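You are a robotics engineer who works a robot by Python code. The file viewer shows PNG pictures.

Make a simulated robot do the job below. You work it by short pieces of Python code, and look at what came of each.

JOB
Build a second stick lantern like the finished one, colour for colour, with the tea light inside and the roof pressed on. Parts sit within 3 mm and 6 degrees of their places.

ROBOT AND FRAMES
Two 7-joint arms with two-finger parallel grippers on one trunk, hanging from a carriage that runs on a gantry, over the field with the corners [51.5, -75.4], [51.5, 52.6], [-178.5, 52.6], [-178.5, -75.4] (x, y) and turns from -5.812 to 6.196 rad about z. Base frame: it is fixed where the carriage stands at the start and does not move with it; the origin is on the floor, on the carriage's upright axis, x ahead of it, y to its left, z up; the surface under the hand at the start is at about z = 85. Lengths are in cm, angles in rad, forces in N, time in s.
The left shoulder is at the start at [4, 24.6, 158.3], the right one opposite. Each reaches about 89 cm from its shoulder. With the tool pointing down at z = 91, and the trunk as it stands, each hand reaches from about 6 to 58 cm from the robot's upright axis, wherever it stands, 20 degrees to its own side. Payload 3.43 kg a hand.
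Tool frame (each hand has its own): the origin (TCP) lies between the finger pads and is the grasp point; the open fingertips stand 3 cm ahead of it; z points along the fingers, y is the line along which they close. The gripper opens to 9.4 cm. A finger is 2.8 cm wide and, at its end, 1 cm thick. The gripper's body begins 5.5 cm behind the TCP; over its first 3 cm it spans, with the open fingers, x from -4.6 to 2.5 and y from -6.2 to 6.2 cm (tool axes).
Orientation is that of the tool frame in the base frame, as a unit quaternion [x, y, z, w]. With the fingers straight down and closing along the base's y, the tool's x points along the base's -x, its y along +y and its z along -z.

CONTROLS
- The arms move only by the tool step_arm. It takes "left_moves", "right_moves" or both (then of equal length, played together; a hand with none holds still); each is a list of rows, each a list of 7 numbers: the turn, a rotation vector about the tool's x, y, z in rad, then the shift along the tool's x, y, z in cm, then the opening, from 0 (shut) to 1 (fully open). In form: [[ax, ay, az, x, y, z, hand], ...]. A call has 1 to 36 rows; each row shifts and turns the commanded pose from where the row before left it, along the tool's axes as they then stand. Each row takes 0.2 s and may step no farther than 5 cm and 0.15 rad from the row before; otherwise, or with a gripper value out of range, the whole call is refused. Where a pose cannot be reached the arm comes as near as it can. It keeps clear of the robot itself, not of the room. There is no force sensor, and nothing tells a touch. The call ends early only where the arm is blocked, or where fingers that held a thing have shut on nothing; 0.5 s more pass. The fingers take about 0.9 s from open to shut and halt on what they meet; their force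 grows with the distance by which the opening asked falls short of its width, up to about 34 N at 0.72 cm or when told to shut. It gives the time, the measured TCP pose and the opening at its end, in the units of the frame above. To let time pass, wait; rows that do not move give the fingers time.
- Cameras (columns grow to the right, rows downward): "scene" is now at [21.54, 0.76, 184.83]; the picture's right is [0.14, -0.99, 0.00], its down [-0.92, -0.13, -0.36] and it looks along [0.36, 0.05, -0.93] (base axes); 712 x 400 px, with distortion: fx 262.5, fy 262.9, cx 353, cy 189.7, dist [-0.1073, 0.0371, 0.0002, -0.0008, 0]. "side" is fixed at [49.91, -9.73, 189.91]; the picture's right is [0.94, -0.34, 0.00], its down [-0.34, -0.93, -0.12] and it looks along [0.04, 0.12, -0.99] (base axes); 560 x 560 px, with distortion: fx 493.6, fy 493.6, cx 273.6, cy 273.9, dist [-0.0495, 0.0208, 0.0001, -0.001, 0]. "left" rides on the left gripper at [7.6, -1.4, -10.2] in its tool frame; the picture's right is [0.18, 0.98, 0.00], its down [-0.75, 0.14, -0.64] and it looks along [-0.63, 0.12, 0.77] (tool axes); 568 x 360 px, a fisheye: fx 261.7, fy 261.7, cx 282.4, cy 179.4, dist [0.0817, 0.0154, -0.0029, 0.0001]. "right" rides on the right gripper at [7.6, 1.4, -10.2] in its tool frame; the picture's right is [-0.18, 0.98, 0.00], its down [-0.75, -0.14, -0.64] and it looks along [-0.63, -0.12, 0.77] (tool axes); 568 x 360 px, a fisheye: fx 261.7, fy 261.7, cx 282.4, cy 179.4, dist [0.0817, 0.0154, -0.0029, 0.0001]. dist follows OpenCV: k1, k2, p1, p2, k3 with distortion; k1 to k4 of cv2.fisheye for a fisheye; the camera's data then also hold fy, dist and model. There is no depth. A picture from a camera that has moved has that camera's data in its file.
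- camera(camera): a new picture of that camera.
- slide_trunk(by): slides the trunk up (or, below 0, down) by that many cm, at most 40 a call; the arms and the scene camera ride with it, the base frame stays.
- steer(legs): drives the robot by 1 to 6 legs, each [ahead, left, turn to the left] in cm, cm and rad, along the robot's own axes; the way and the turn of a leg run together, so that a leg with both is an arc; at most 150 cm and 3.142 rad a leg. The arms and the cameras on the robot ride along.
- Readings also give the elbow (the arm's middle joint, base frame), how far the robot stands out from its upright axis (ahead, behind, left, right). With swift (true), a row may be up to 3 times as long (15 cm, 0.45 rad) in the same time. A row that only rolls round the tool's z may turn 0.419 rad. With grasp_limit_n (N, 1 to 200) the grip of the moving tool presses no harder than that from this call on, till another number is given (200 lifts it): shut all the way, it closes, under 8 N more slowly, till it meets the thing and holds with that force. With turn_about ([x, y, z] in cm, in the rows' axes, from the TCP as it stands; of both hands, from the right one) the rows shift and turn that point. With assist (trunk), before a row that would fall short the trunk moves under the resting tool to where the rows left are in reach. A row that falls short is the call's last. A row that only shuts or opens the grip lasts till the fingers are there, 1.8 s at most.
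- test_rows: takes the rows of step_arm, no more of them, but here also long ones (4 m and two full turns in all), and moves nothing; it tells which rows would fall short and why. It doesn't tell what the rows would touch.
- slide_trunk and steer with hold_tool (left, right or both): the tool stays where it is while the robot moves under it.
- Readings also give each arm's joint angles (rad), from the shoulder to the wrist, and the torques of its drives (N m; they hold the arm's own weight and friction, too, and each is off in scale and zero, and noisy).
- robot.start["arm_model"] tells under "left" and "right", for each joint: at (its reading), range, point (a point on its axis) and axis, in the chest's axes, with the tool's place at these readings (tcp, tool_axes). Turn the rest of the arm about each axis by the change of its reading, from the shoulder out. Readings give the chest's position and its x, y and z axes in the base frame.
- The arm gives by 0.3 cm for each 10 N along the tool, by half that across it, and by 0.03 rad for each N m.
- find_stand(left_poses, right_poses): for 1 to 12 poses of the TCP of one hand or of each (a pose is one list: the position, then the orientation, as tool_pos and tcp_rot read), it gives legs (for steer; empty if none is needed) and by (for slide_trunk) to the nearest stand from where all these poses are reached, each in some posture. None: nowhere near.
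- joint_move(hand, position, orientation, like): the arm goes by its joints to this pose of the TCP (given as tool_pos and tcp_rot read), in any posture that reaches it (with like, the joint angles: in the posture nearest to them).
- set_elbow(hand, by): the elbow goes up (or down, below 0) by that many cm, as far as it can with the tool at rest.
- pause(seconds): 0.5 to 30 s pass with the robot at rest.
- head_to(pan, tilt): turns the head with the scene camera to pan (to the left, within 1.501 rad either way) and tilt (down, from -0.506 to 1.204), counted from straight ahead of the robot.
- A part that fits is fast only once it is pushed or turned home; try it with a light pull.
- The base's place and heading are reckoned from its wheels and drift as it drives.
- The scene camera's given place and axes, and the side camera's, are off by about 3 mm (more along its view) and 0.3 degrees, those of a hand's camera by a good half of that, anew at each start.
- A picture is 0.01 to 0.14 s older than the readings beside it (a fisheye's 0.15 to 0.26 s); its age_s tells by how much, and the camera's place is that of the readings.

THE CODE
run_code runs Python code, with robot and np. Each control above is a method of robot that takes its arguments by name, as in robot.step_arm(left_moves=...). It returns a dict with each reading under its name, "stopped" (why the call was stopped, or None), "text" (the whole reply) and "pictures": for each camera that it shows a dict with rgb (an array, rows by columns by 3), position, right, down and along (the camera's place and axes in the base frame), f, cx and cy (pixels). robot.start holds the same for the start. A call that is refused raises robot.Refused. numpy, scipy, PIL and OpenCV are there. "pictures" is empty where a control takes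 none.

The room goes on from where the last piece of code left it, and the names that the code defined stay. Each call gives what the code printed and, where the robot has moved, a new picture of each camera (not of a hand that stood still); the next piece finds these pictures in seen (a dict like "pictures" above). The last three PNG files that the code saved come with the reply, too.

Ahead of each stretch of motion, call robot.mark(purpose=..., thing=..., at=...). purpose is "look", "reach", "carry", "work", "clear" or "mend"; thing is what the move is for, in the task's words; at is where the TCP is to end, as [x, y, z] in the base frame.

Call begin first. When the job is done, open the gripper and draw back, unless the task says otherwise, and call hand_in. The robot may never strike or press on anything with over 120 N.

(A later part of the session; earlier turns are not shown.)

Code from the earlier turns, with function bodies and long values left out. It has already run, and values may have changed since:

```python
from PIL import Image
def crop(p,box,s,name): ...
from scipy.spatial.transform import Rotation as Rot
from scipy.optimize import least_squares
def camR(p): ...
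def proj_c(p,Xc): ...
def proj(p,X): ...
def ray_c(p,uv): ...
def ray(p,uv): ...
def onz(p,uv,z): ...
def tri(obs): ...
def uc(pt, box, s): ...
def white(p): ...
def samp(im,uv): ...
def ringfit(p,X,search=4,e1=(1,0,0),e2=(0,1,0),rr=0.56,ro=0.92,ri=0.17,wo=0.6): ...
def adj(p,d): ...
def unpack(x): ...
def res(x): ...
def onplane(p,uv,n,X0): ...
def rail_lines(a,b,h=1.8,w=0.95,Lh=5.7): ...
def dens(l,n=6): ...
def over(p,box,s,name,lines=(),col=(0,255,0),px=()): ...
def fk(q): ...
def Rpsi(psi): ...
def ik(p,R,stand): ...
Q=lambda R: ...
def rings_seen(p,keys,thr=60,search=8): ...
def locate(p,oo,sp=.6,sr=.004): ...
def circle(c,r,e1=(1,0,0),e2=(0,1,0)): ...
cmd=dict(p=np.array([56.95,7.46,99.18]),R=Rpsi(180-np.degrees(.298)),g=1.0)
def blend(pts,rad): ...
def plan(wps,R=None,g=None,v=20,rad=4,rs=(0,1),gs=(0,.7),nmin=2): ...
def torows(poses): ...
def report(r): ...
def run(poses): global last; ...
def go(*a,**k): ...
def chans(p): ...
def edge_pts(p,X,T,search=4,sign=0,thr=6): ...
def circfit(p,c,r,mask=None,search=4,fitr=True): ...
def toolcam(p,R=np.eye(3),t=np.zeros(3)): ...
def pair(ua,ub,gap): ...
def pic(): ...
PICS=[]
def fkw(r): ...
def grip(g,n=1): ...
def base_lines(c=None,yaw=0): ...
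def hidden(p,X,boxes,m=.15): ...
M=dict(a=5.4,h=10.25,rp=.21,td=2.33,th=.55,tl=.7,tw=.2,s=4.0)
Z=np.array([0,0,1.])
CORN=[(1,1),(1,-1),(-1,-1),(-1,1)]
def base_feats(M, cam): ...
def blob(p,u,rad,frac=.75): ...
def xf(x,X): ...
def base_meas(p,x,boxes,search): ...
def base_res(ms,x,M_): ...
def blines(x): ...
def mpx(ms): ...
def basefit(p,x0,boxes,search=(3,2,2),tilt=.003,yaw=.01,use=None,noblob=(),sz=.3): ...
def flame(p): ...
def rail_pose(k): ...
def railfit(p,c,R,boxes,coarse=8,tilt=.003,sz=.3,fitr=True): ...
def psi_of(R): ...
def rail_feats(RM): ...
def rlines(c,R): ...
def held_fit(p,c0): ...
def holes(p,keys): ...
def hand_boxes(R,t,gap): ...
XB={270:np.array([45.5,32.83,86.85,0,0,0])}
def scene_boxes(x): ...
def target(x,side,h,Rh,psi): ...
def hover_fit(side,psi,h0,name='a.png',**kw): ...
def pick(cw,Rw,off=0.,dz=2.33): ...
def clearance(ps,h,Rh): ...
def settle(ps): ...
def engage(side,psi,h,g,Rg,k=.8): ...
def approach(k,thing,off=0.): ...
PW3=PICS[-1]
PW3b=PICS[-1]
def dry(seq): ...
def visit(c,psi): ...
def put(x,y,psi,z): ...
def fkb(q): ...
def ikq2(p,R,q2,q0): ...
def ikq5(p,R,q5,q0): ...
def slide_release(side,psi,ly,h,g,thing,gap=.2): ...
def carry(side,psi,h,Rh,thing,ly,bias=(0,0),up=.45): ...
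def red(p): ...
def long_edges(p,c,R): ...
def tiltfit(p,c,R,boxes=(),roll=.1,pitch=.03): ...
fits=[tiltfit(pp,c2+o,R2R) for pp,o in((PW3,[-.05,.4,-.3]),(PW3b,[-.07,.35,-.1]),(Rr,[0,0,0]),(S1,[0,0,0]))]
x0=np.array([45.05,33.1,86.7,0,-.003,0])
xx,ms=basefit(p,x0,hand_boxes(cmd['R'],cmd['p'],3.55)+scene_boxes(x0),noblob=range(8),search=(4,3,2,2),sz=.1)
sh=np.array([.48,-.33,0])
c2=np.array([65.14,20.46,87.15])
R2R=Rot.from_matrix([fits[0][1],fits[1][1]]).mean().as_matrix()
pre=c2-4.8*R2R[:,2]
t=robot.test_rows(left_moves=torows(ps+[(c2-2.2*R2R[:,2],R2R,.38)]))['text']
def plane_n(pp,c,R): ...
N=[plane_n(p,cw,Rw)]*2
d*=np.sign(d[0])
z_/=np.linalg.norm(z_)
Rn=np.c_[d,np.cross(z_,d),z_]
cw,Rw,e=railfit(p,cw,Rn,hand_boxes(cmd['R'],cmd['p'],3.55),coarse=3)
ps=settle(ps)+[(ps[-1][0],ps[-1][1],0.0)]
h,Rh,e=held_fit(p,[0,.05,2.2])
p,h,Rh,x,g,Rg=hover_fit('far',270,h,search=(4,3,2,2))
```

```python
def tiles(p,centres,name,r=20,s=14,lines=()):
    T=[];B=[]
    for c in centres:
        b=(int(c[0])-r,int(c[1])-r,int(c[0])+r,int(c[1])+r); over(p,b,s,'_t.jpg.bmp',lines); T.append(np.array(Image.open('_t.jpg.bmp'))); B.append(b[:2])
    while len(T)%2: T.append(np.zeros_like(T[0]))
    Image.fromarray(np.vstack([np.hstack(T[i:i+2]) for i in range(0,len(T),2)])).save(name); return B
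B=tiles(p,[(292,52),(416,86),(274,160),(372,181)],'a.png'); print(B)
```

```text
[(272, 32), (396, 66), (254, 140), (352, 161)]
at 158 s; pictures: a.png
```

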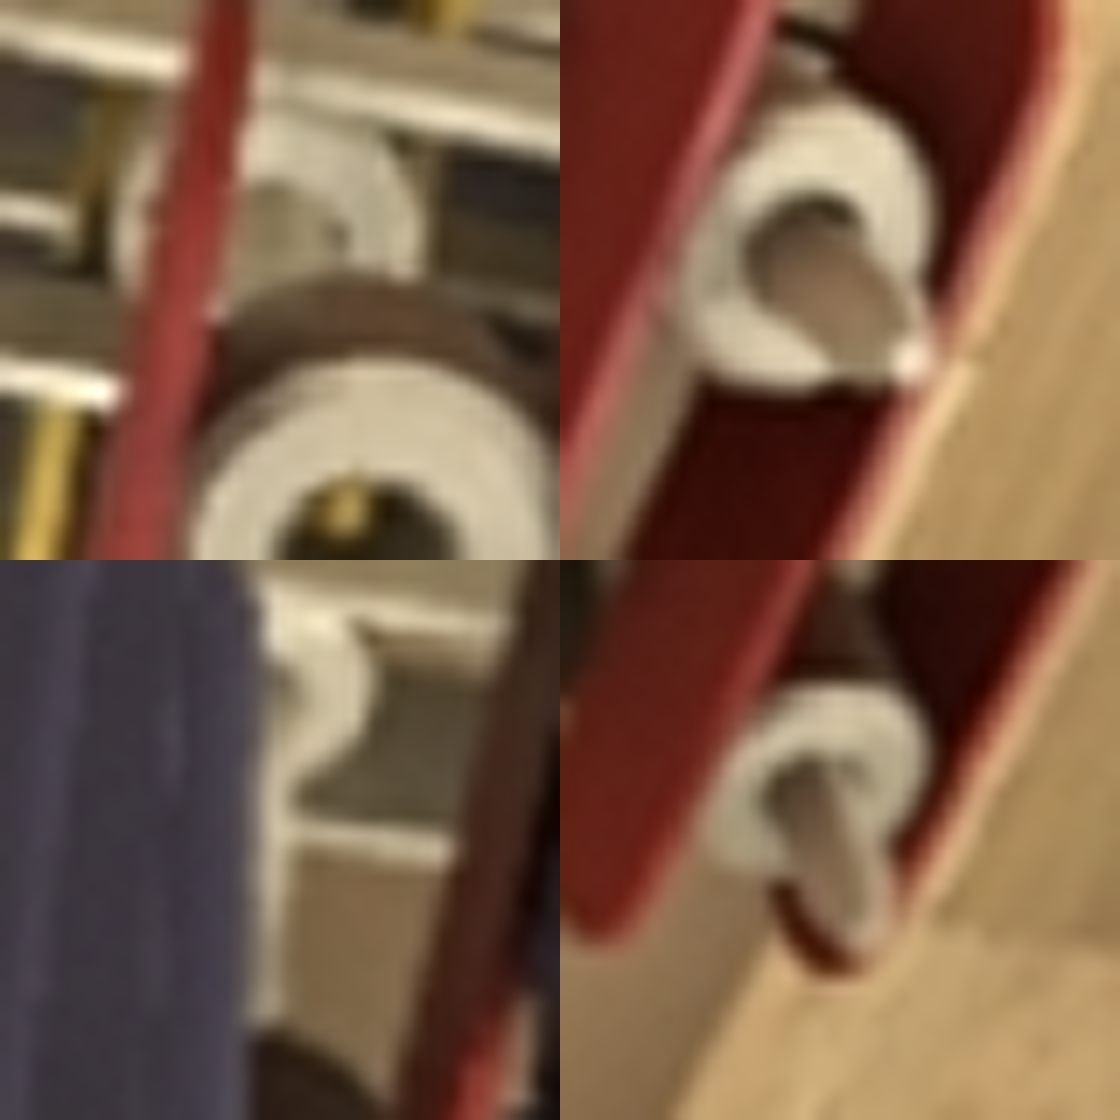

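```python
def ptfit(p,items,x0,tilt=.004,sz=.3):
    X=np.array([i[0] for i in items],float); U=np.array([i[1] for i in items]); Sg=np.array([np.broadcast_to(i[2],2) for i in items])
    s=least_squares(lambda y:np.r_[((proj(p,xf(y,X))-U)/Sg).ravel(),(y[3:5]-x0[3:5])/tilt,(y[2]-x0[2])/sz],x0)
    print('base',s.x[:3],np.degrees(s.x[3:]),'res',(proj(p,xf(s.x,X))-U).ravel()); return s.x
items=[((4,-4,7.45),uc((273,236),B[0],14),.7),((-4,-4,M['h']),uc((350,358),B[1],14),.4),((-4,-4,9.35),uc((247,248),B[1],14),1.2),
((3.32,4,7.45),uc((376,120),B[2],14),1.2),((3.755,4,9.2),uc((286,340),B[2],14),(.5,50)),((-4,4,M['h']),uc((308,395),B[3],14),.7),((-4,4,9.35),uc((257,222),B[3],14),1.2),
((5.5,-5.5,0),uc((252,60),(225,0),5),1.),((-5.5,-5.5,0),uc((831,200),(225,0),5),1.)]
x=ptfit(p,items,np.array([45.6,32.75,86.85,0.002,-.003,0]))
g,Rg=target(x,'far',h,Rh,270); print(g,g-cmd['p'],psi_of(Rg))
```

```text
base [45.67 32.73 86.79] [ 0.06 -0.12  0.  ] res [ 0.18 -0.19  0.07 -0.1  -0.3   1.02 -0.63  2.12 -0.05 -1.53  0.   -1.08 -0.18  1.53 -0.1   0.03  0.12  0.17]
[ 49.69  32.86 101.16] [ 0.11  0.04 -0.58] 270.3071809761248
at 158 s; pictures: none, as the robot has not moved
```

```python
XB[270]=x.copy(); a=cmd['p'].copy(); xy=a[:2]+.7*(g[:2]-a[:2])
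run(settle(plan([(*xy,g[2]+.15),(*xy,g[2]-.8)],R=Rpsi(270.1),v=2.5,rad=.15,nmin=3,rs=(0,.4))))
p=pic(); h2,Rh2,e=held_fit(p,h); print('shift',h2-h)
assert np.linalg.norm((h2-h)[:2])<.1 and abs(h2[2]-h[2])<.15
slide_release('far',270,4,h2,cmd['p'].copy(),'second red rail',gap=.18)
```

```text
t 159.6 stopped None | cmd [ 49.66  32.85 100.36] read-cmd [ 0.05 -0.03 -0.28] rot err deg [ 0.24  0.41 -0.34] gap 1.64 q [-0.18  0.02  0.76  1.86  0.64 -1.8   0.49] chest z 149.34
ring scores [158, 70] rail [49.61 32.71 98.26] d [-0.    0.01  0.01] [-0.01  0.01  0.29] r [0.3  0.64] n [49, 26] med 0.2
held [0.14 0.05 2.1 ] [-0.01  0.01  0.29]
shift [-0.    0.01  0.01]
t 160.7 stopped None | cmd [49.66 32.85 98.45] read-cmd [ 0.15  0.03 -0.28] rot err deg [ 0.16  0.32 -0.1 ] gap 1.64 q [-0.15 -0.01  0.78  1.81  0.63 -1.74  0.46] chest z 149.34
t 161.5 stopped None | cmd [49.66 32.85 98.45] read-cmd [ 0.14 -0.04 -0.1 ] rot err deg [ 0.08  0.41 -0.26] gap 2.75 q [-0.15 -0.    0.78  1.81  0.63 -1.74  0.47] chest z 149.35
ring scores [94, 74] rail [49.4  32.76 96.17] d [-0.05  0.21 -0.  ] [ 0.01  0.04 -0.15] r [0.34 0.66] n [46, 37] med 0.2
held [0.08 0.26 2.27] [ 0.01  0.04 -0.15]
slid after release 0.18 ring top z 96.17
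at 162 s; pictures: scene, left, side, b.png
```

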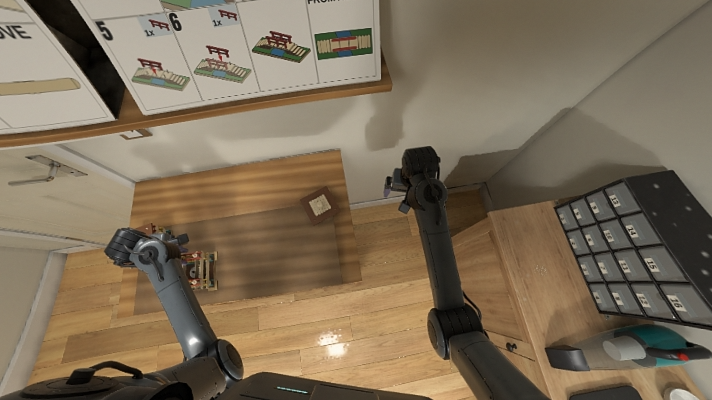

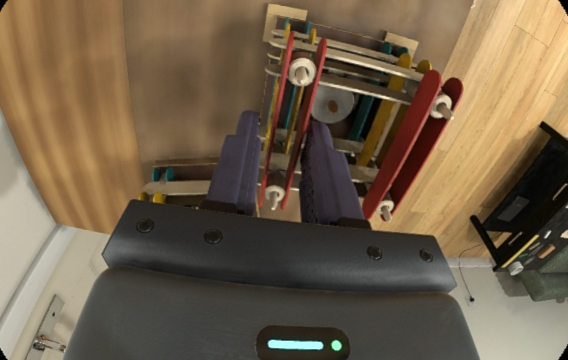

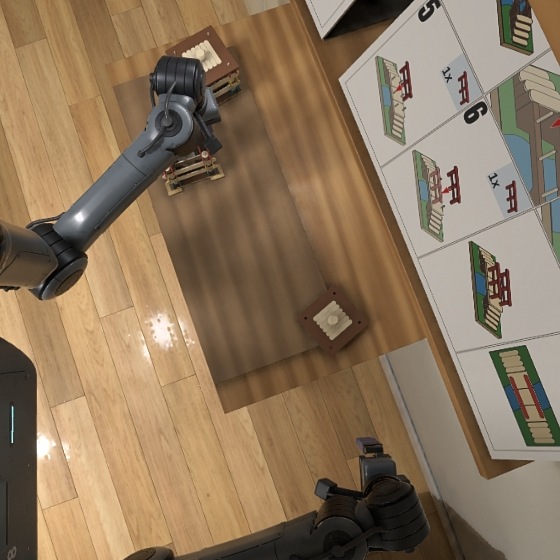

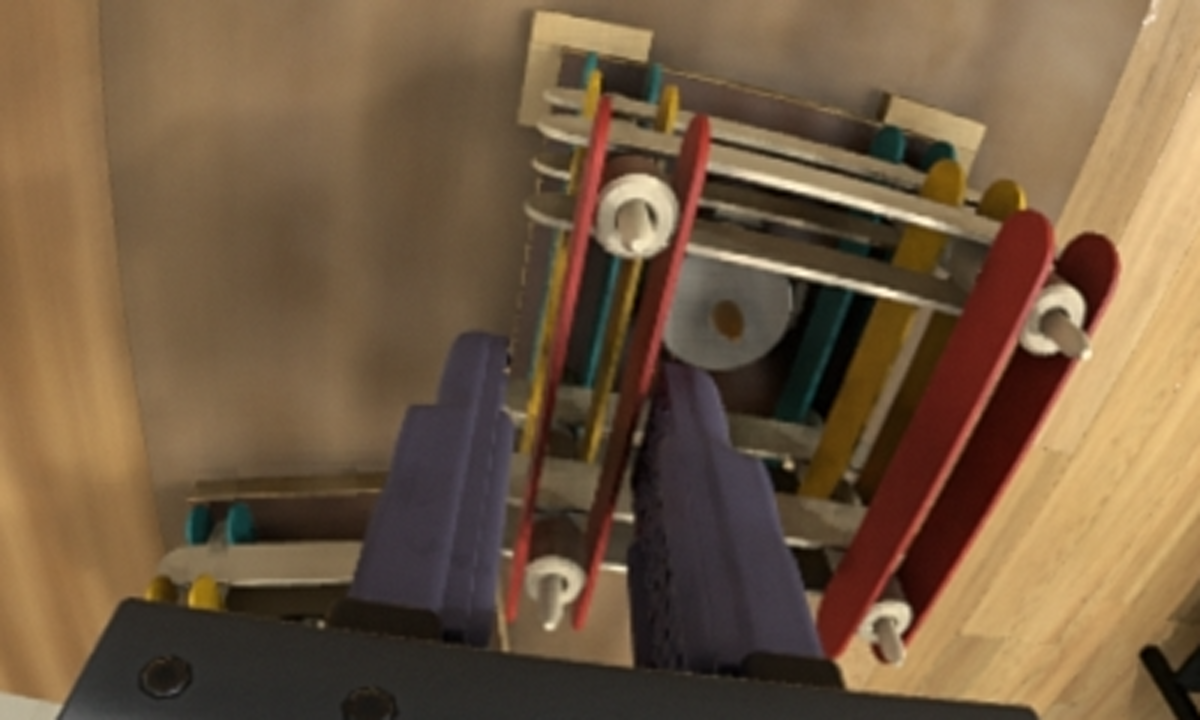

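```python
PREF=PICS[-1]
u=proj(PREF,xf(np.array([45.45,32.75,86.85,0,-.004,0]),np.array([[4,-4,10.2],[-4,-4,10.2],[4,4,10.2],[-4,4,10.2]])))
B=tiles(PREF,u,'a.png'); print(B)
PT2=[q for q in PICS if abs(q['cmd']['p'][1]+10.1)<.1][-1]
RC=np.array([62.76,-11.01,86.5]); RR=Rpsi(200.0)
def roof_lines(c,R,kr=1.1,kz=1.1,kt=2.0,th=.65):
    sq=lambda a,z:np.array([[a*i,a*j,z] for i,j in CORN+CORN[:1]])
    out=[sq(5.5,0),sq(5.5,th)]+[circle((4*i,4*j,0),.27) for i,j in CORN]+[circle((0,0,-kz),kr),circle((0,0,-kt),.65)]
    return [l@R.T+c for l in out]
def roof_feats(a=5.5,rh=.27):
    X=[];T=[];K=[]
    for k,(i,j) in enumerate(CORN):
        for t in np.radians(np.arange(0,360,15)): X.append([4*i+rh*np.cos(t),4*j+rh*np.sin(t),0]);T.append([-np.sin(t),np.cos(t),0]);K.append(k)
    for k,e in enumerate(([1,0,0],[0,1,0],[-1,0,0],[0,-1,0])):
        e=np.array(e,float); f=np.cross(Z,e)
        for t in np.linspace(-5.1,5.1,24): X.append(a*e+t*f);T.append(f);K.append(4+k)
    return np.array(X),np.array(T),np.array(K)
def rooffit(p,c,R,boxes,search=(6,3,2,2),tilt=.005,sz=.3):
    x=np.r_[np.zeros(6),5.5,.27]; W=lambda x,X:(X@Rot.from_rotvec(x[3:6]).as_matrix().T+x[:3])@R.T+c
    for sr in search:
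        X,T,K=roof_feats(*x[6:]); Xw=W(x,X); cam=(p['position']-c)@R
        e,n,ok=edge_pts(p,Xw,W(x,X+T)-Xw,sr,thr=2.5); e1,_,ok1=edge_pts(p,Xw,W(x,X+T)-Xw,sr,sign=1,thr=3)
        e[K<4]=e1[K<4]; ok[K<4]=ok1[K<4]
        ok&=~hidden(p,Xw,list(boxes)+[(R,c,(-1.1,-1.1,-2),(1.1,1.1,-.1))])
        for k,v in enumerate((cam[0],cam[1],-cam[0],-cam[1])):
            if v>5.6: ok&=K!=4+k
        s=least_squares(lambda y:np.r_[((proj(p,W(y,roof_feats(*y[6:])[0]))-e)*n).sum(1)[ok]/.5,y[3:5]/tilt,y[2]/sz,(y[6]-5.5)/.02,(y[7]-.27)/.02],x,loss='cauchy',x_scale='jac'); x=s.x
    cw=W(x,np.zeros((1,3)))[0]; Rw=R@Rot.from_rotvec(x[3:6]).as_matrix()
    print('roof',cw,'d',x[:3],np.degrees(x[3:6]),'a,r',np.round(x[6:],3),'n',[int((ok&(K==i)).sum()) for i in range(8)],'med',round(np.median(abs(s.fun))*.5,2))
    return cw,Rw,e[ok]
cw,Rw,e=rooffit(PT2,RC+[.08,.13,0],RR,hand_boxes(PT2['cmd']['R'],PT2['cmd']['p'],1.7))
over(PT2,(0,0,170,200),6,'b.png',roof_lines(cw,Rw),px=e)
pr=robot.camera(camera='right')['pictures']['right']; cw,Rw,e=rooffit(pr,RC+[.1,.2,0],RR,[])
over(pr,(450,0,568,100),9,'c.png',roof_lines(cw,Rw),px=e)
```

```text
[(282, 58), (429, 95), (253, 183), (367, 197)]
roof [ 62.69 -10.81  86.55] d [ 0.12  0.12 -0.05] [ 0.11 -0.33 -0.05] a,r [5.49 0.28] n [24, 24, 0, 24, 0, 24, 13, 9] med 0.1
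roof [ 62.84 -10.83  86.53] d [ 0.03 -0.01 -0.03] [-0.23  0.08 -0.24] a,r [5.51 0.28] n [0, 24, 24, 24, 0, 10, 24, 0] med 0.1
at 162 s; pictures: a.png, b.png, c.png
```

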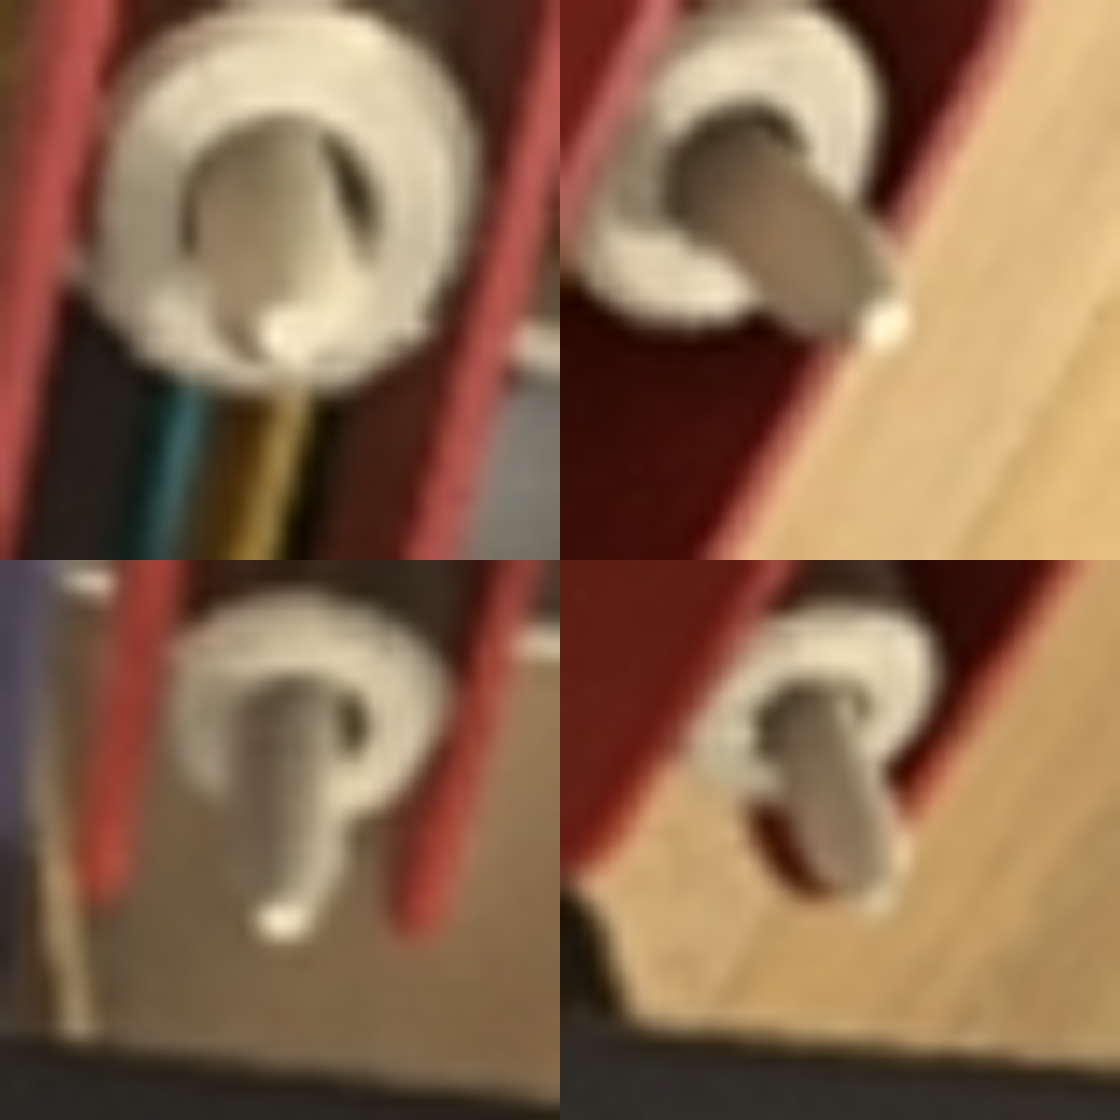

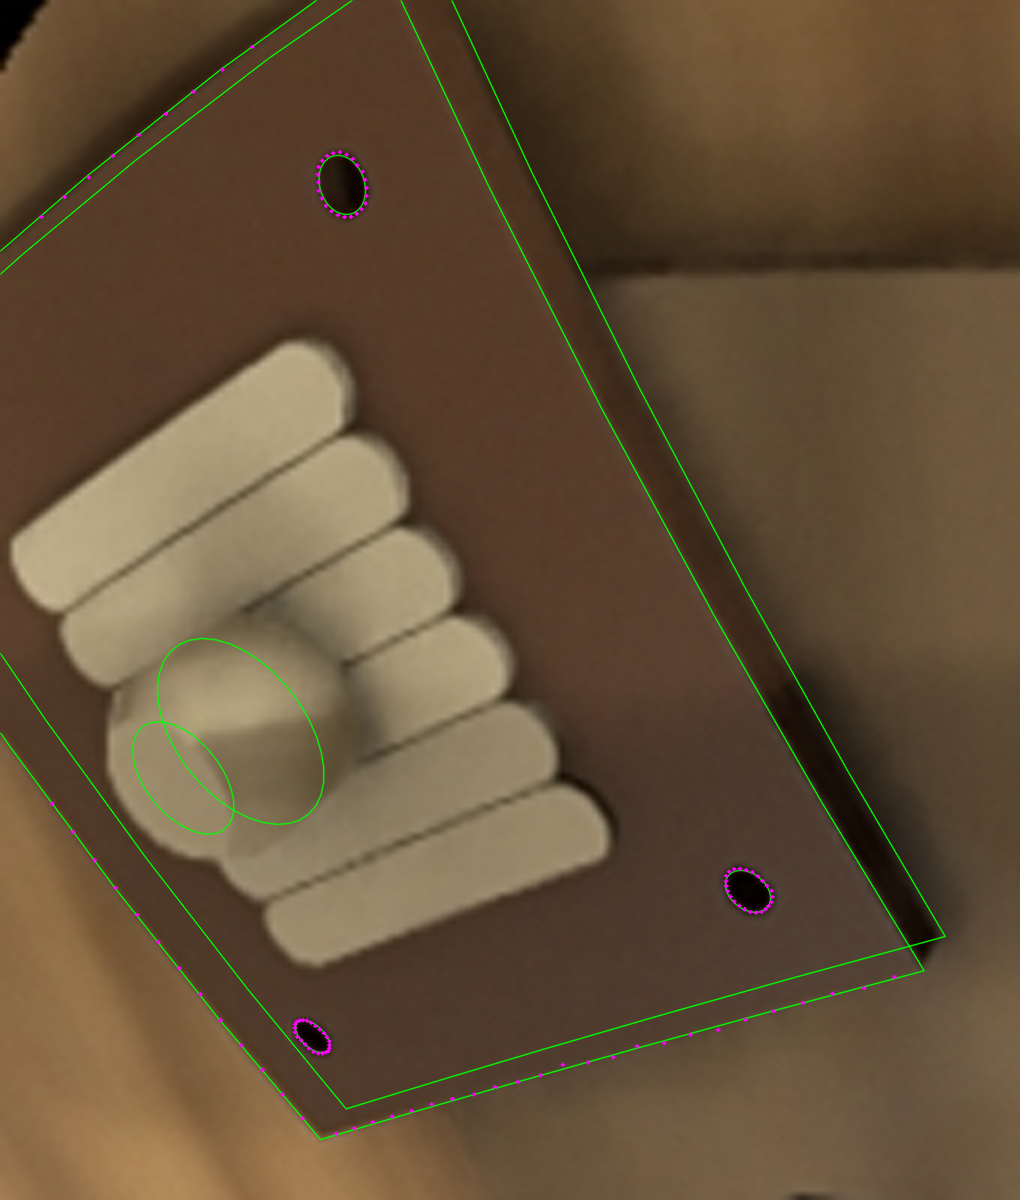

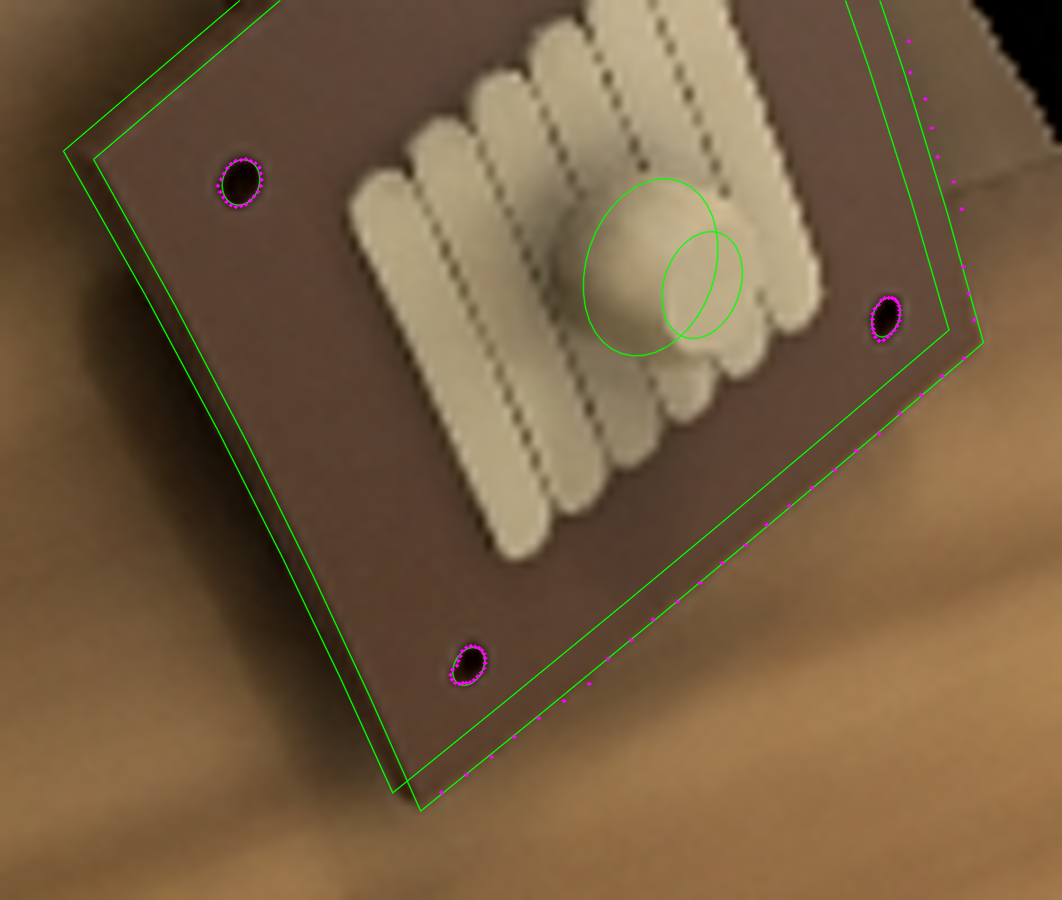

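```python
items=[((4,-4,M['h']),uc((290,335),B[0],14),.4),((-4,-4,M['h']),uc((325,325),B[1],14),.3),((4,4,M['h']),uc((282,361),B[2],14),.3),((-4,4,M['h']),uc((317,337),B[3],14),.5)]
XREF=ptfit(PREF,items,np.array([45.45,32.75,86.85,0,-.004,0])); REFI=items
c=np.array([62.7,-10.85,86.55]); a=cmd['p'].copy()
robot.mark(purpose="reach",thing="roof",at=[62.7,-10.9,90.0])
ps=settle(plan([(a[0],a[1],102.3),(53.5,20,102),(c[0],c[1],97.5),(c[0],c[1],93.2)],R=RR,g=.43,rad=[2,4,4],rs=(.1,.93),gs=(.05,.6)))
ps2=[(np.array([c[0],c[1],90.]),RR,.43),(np.array([c[0],c[1],96.]),RR,.43),(np.array([52,15,103.5]),Rpsi(255),.43),(np.array([45.5,32.7,103.5]),Rpsi(270),.43),(np.array([45.5,32.7,99]),Rpsi(270),.43)]
t=robot.test_rows(left_moves=torows(ps+ps2))['text']; assert 'every row' in t,t
run(ps)
p=pic(); cw,Rw,e=rooffit(p,c,RR,hand_boxes(cmd['R'],cmd['p'],4.05),search=(9,6,3,2,2))
over(p,(150,10,430,220),5,'a.png',roof_lines(cw,Rw,kt=2.15),px=e)
```

```text
base [45.5  32.74 86.86] [-0.12 -0.36  0.31] res [-0.08 -0.14 -0.09  0.01  0.13 -0.08  0.12  0.55]
t 165.1 stopped None | cmd [ 62.7  -10.85  93.2 ] read-cmd [ 0.12  0.06 -0.18] rot err deg [-0.06  0.34 -0.19] gap 3.93 q [ 0.17 -0.05 -0.21  1.36  0.25 -1.54  0.61] chest z 149.35
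roof [ 62.98 -10.93  86.26] d [-0.24 -0.17  0.29] [-0.05 -0.27 -0.53] a,r [5.5  0.29] n [24, 24, 0, 0, 0, 7, 11, 17] med 0.18
at 165 s; pictures: scene, left, side, a.png
```

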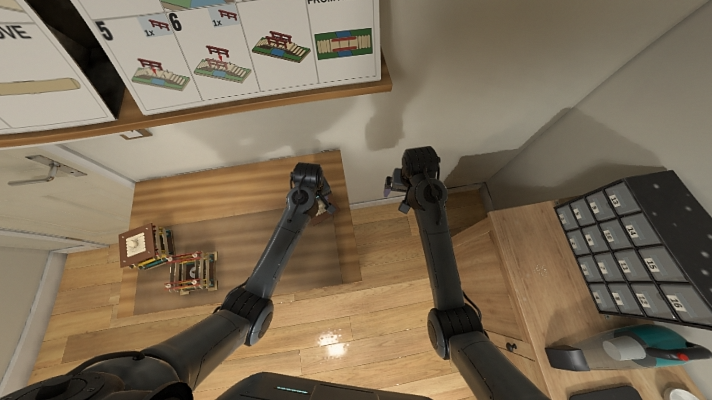

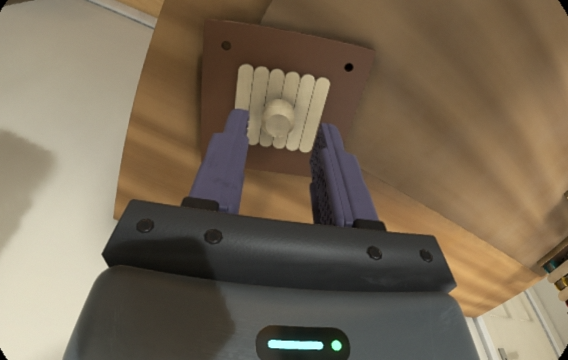

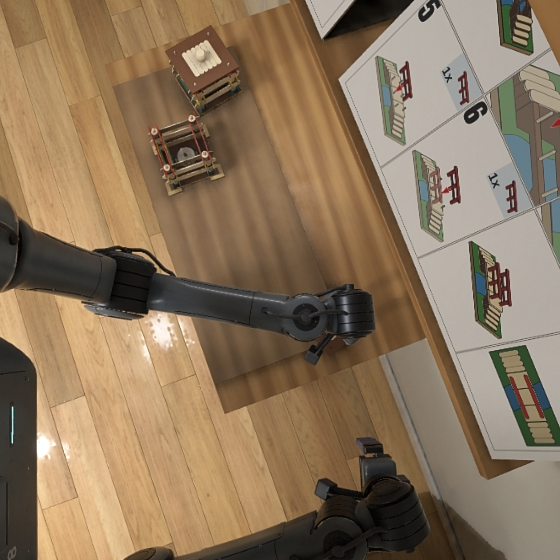

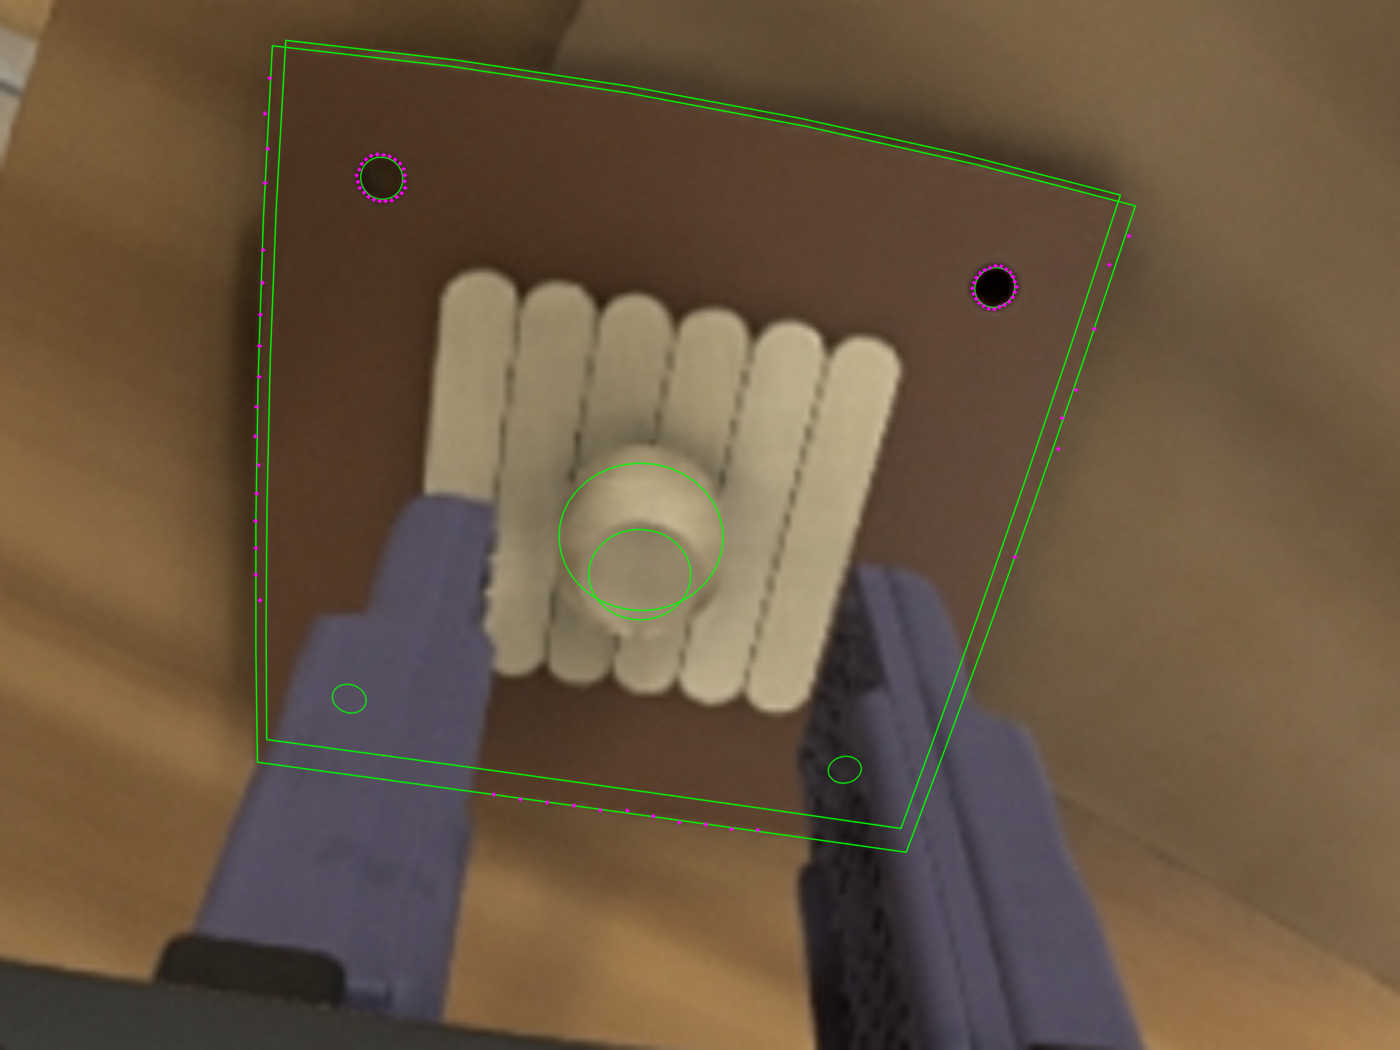

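```python
g=cw-.05*Rw[:,1]; Rg=Rpsi(psi_of(Rw))
run(settle(plan([(g[0],g[1],91.8),(g[0],g[1],90.0)],R=Rg,v=5,nmin=3,rad=.7)))
p=pic(); cw,Rw,e=rooffit(p,np.r_[cw[:2],86.55],Rg,hand_boxes(cmd['R'],cmd['p'],4.0)); hr=(cw-cmd['p'])@cmd['R']; print(hr)
assert abs(hr[0])<.3 and abs(hr[1]-.05)<.2 and 3.2<hr[2]<3.75
run.kw=dict(grasp_limit_n=30); r=run(grip(0.))
p=pic(); cw,Rw,e=rooffit(p,cw,Rg,hand_boxes(cmd['R'],cmd['p'],2.1),tilt=.02); hr=(cw-cmd['p'])@cmd['R']; Rhr=cmd['R'].T@Rw; print(hr,np.degrees(Rot.from_matrix(Rhr).as_rotvec()))
over(p,(150,10,430,220),5,'a.png',roof_lines(cw,Rw,kt=2.15),px=e)
```

```text
t 166.5 stopped None | cmd [ 63.   -10.97  90.  ] read-cmd [ 0.14  0.04 -0.18] rot err deg [-0.08  0.45 -0.13] gap 3.95 q [ 0.19 -0.07 -0.18  1.24  0.24 -1.44  0.61] chest z 149.35
roof [ 62.95 -10.88  86.47] d [0.01 0.06 0.08] [-0.11  0.02  0.06] a,r [5.49 0.29] n [24, 24, 0, 0, 0, 10, 10, 16] med 0.17
[0.01 0.11 3.53]
t 167.8 stopped None | cmd [ 63.   -10.97  90.  ] read-cmd [ 0.16  0.01 -0.18] rot err deg [ 0.    0.   -0.13] gap 2.07 q [ 0.19 -0.07 -0.19  1.24  0.24 -1.44  0.61] chest z 149.35
roof [ 62.93 -10.94  86.47] d [ 0.04 -0.06 -0.  ] [ 0.02  0.05 -0.36] a,r [5.5  0.29] n [24, 24, 0, 0, 0, 10, 4, 18] med 0.16
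[0.05 0.05 3.53] [ 0.02  0.05 -0.36]
at 168 s; pictures: scene, left, side, a.png
```

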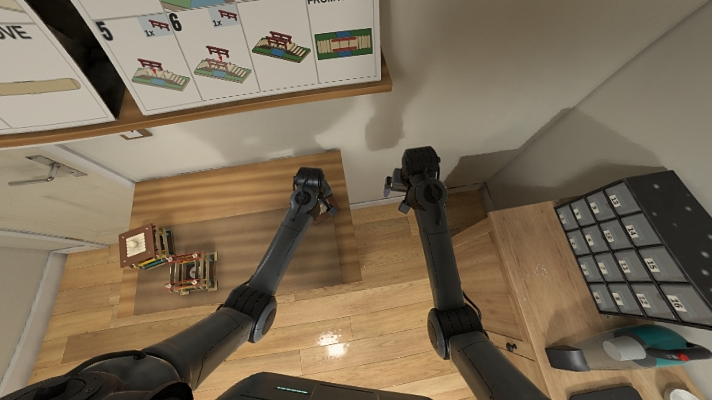

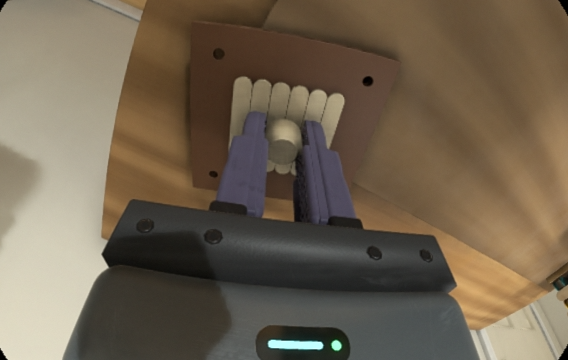

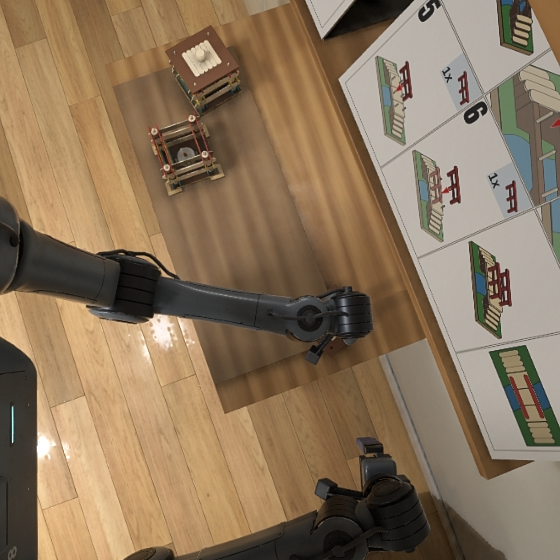

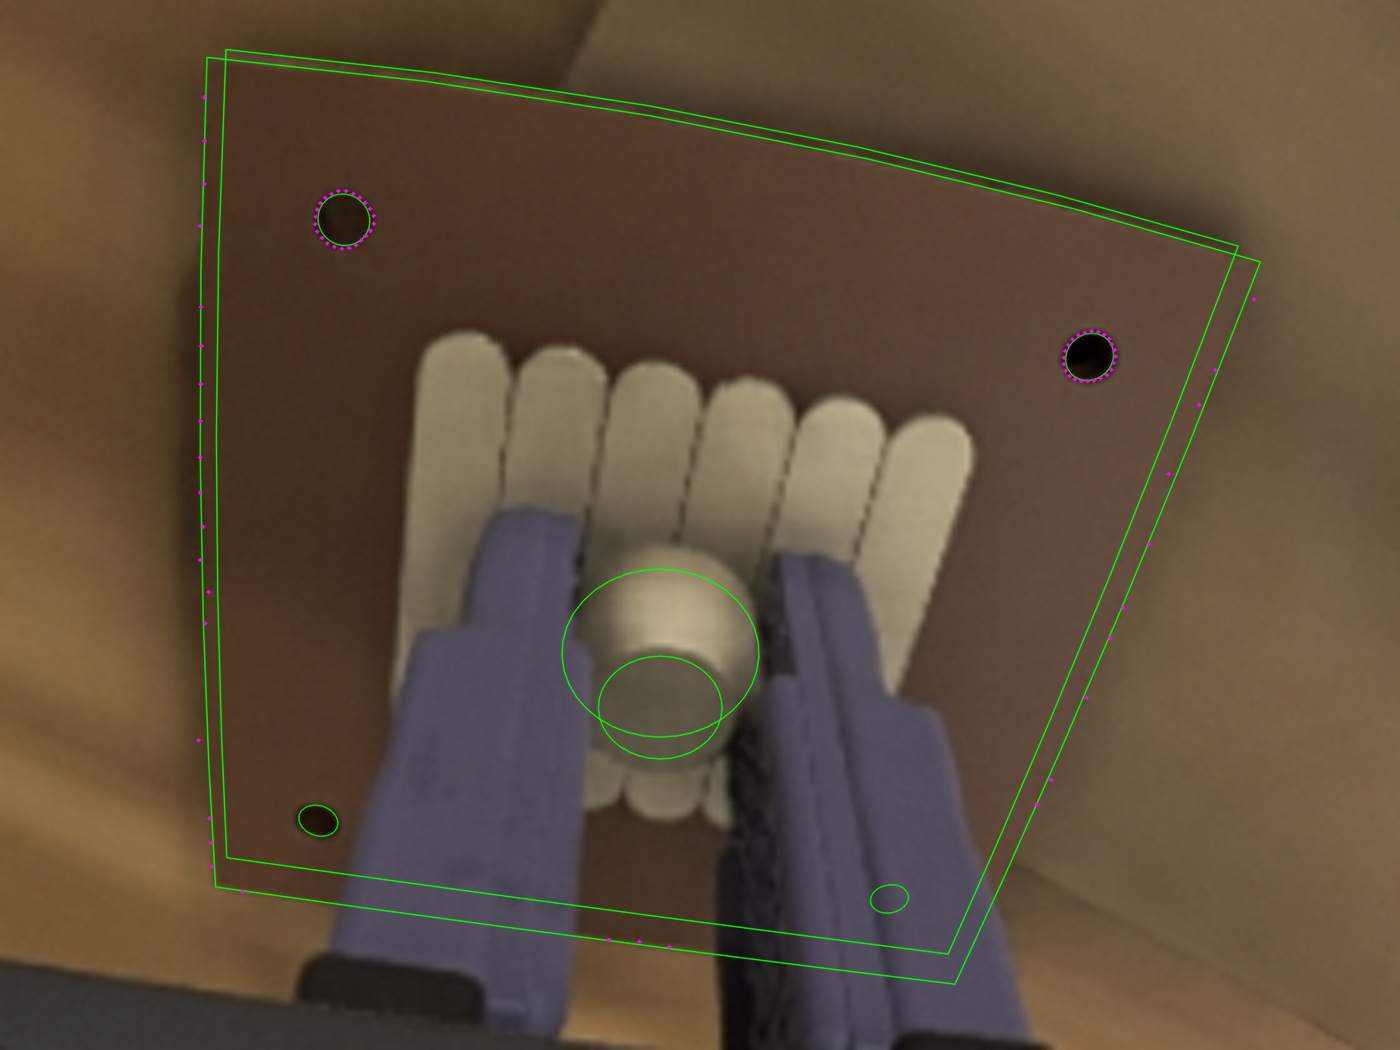

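```python
def hand_boxes2(R,t,gap):
    g=gap/2; B=[(R,t,(-4.6,-4.9,-14),(2.5,4.9,-5.5))]
    for s in(1,-1):
        y=sorted((s*(g-.1),s*(g+1.12))); B.append((R,t,(-1.4,y[0],-5.5),(1.4,y[1],3)))
    return B
def roof_in_hand(p,hr,Rhr,search=(3,2,2)):
    R,t=p['cmd']['R'],p['cmd']['p']
    cw,Rw,e=rooffit(p,t+R@hr,R@Rhr,hand_boxes2(R,t,2.1),tilt=.02,search=search); h=(cw-t)@R; Rh=R.T@Rw
    print('roof in hand',h,np.degrees(Rot.from_matrix(Rh).as_rotvec())); return h,Rh,cw,Rw,e
hr,Rhr,*_=roof_in_hand(p,hr,Rhr)
a=cmd['p'].copy(); g=np.array([45.53,32.81,102.0])
robot.mark(purpose="carry",thing="roof",at=[45.5,32.8,101.0])
ps=plan([(a[0],a[1],96),(53,13,103.7),(g[0],g[1],103.7),(g[0],g[1],g[2]+.15)],R=Rpsi(269.85),rad=[3.5,6,1.3],rs=(.1,.75),v=17)
ps=settle(ps+[(g,ps[-1][1],0.)])
t=robot.test_rows(left_moves=torows(ps))['text']; assert 'every row' in t,t
run(ps)
p=pic(); hr,Rhr,cw,Rw,e=roof_in_hand(p,hr,Rhr)
over(p,(170,0,420,110),5,'a.png',blines(XREF),px=e)
crop(p,(195,0,395,80),7,'b.png'); crop(PREF,(255,0,475,100),6,'c.png')
```

```text
roof [ 62.93 -10.95  86.48] d [ 0.   -0.   -0.01] [ 0.05 -0.06  0.04] a,r [5.5  0.29] n [24, 24, 24, 0, 0, 13, 9, 18] med 0.13
roof in hand [0.05 0.05 3.52] [ 0.07 -0.01 -0.33]
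t 172.1 stopped None | cmd [ 45.53  32.81 102.  ] read-cmd [ 0.26 -0.05 -0.1 ] rot err deg [ 0.    0.49 -0.25] gap 2.07 q [-0.28 -0.    0.76  1.98  0.73 -1.85  0.41] chest z 149.35
roof [45.47 32.77 98.46] d [-0.01  0.01  0.01] [ 0.4  -0.04  0.06] a,r [5.49 0.3 ] n [24, 24, 24, 0, 0, 21, 9, 24] med 0.17
roof in hand [0.04 0.06 3.54] [ 0.47 -0.05 -0.27]
at 172 s; pictures: scene, left, side, a.png, b.png, c.png
```

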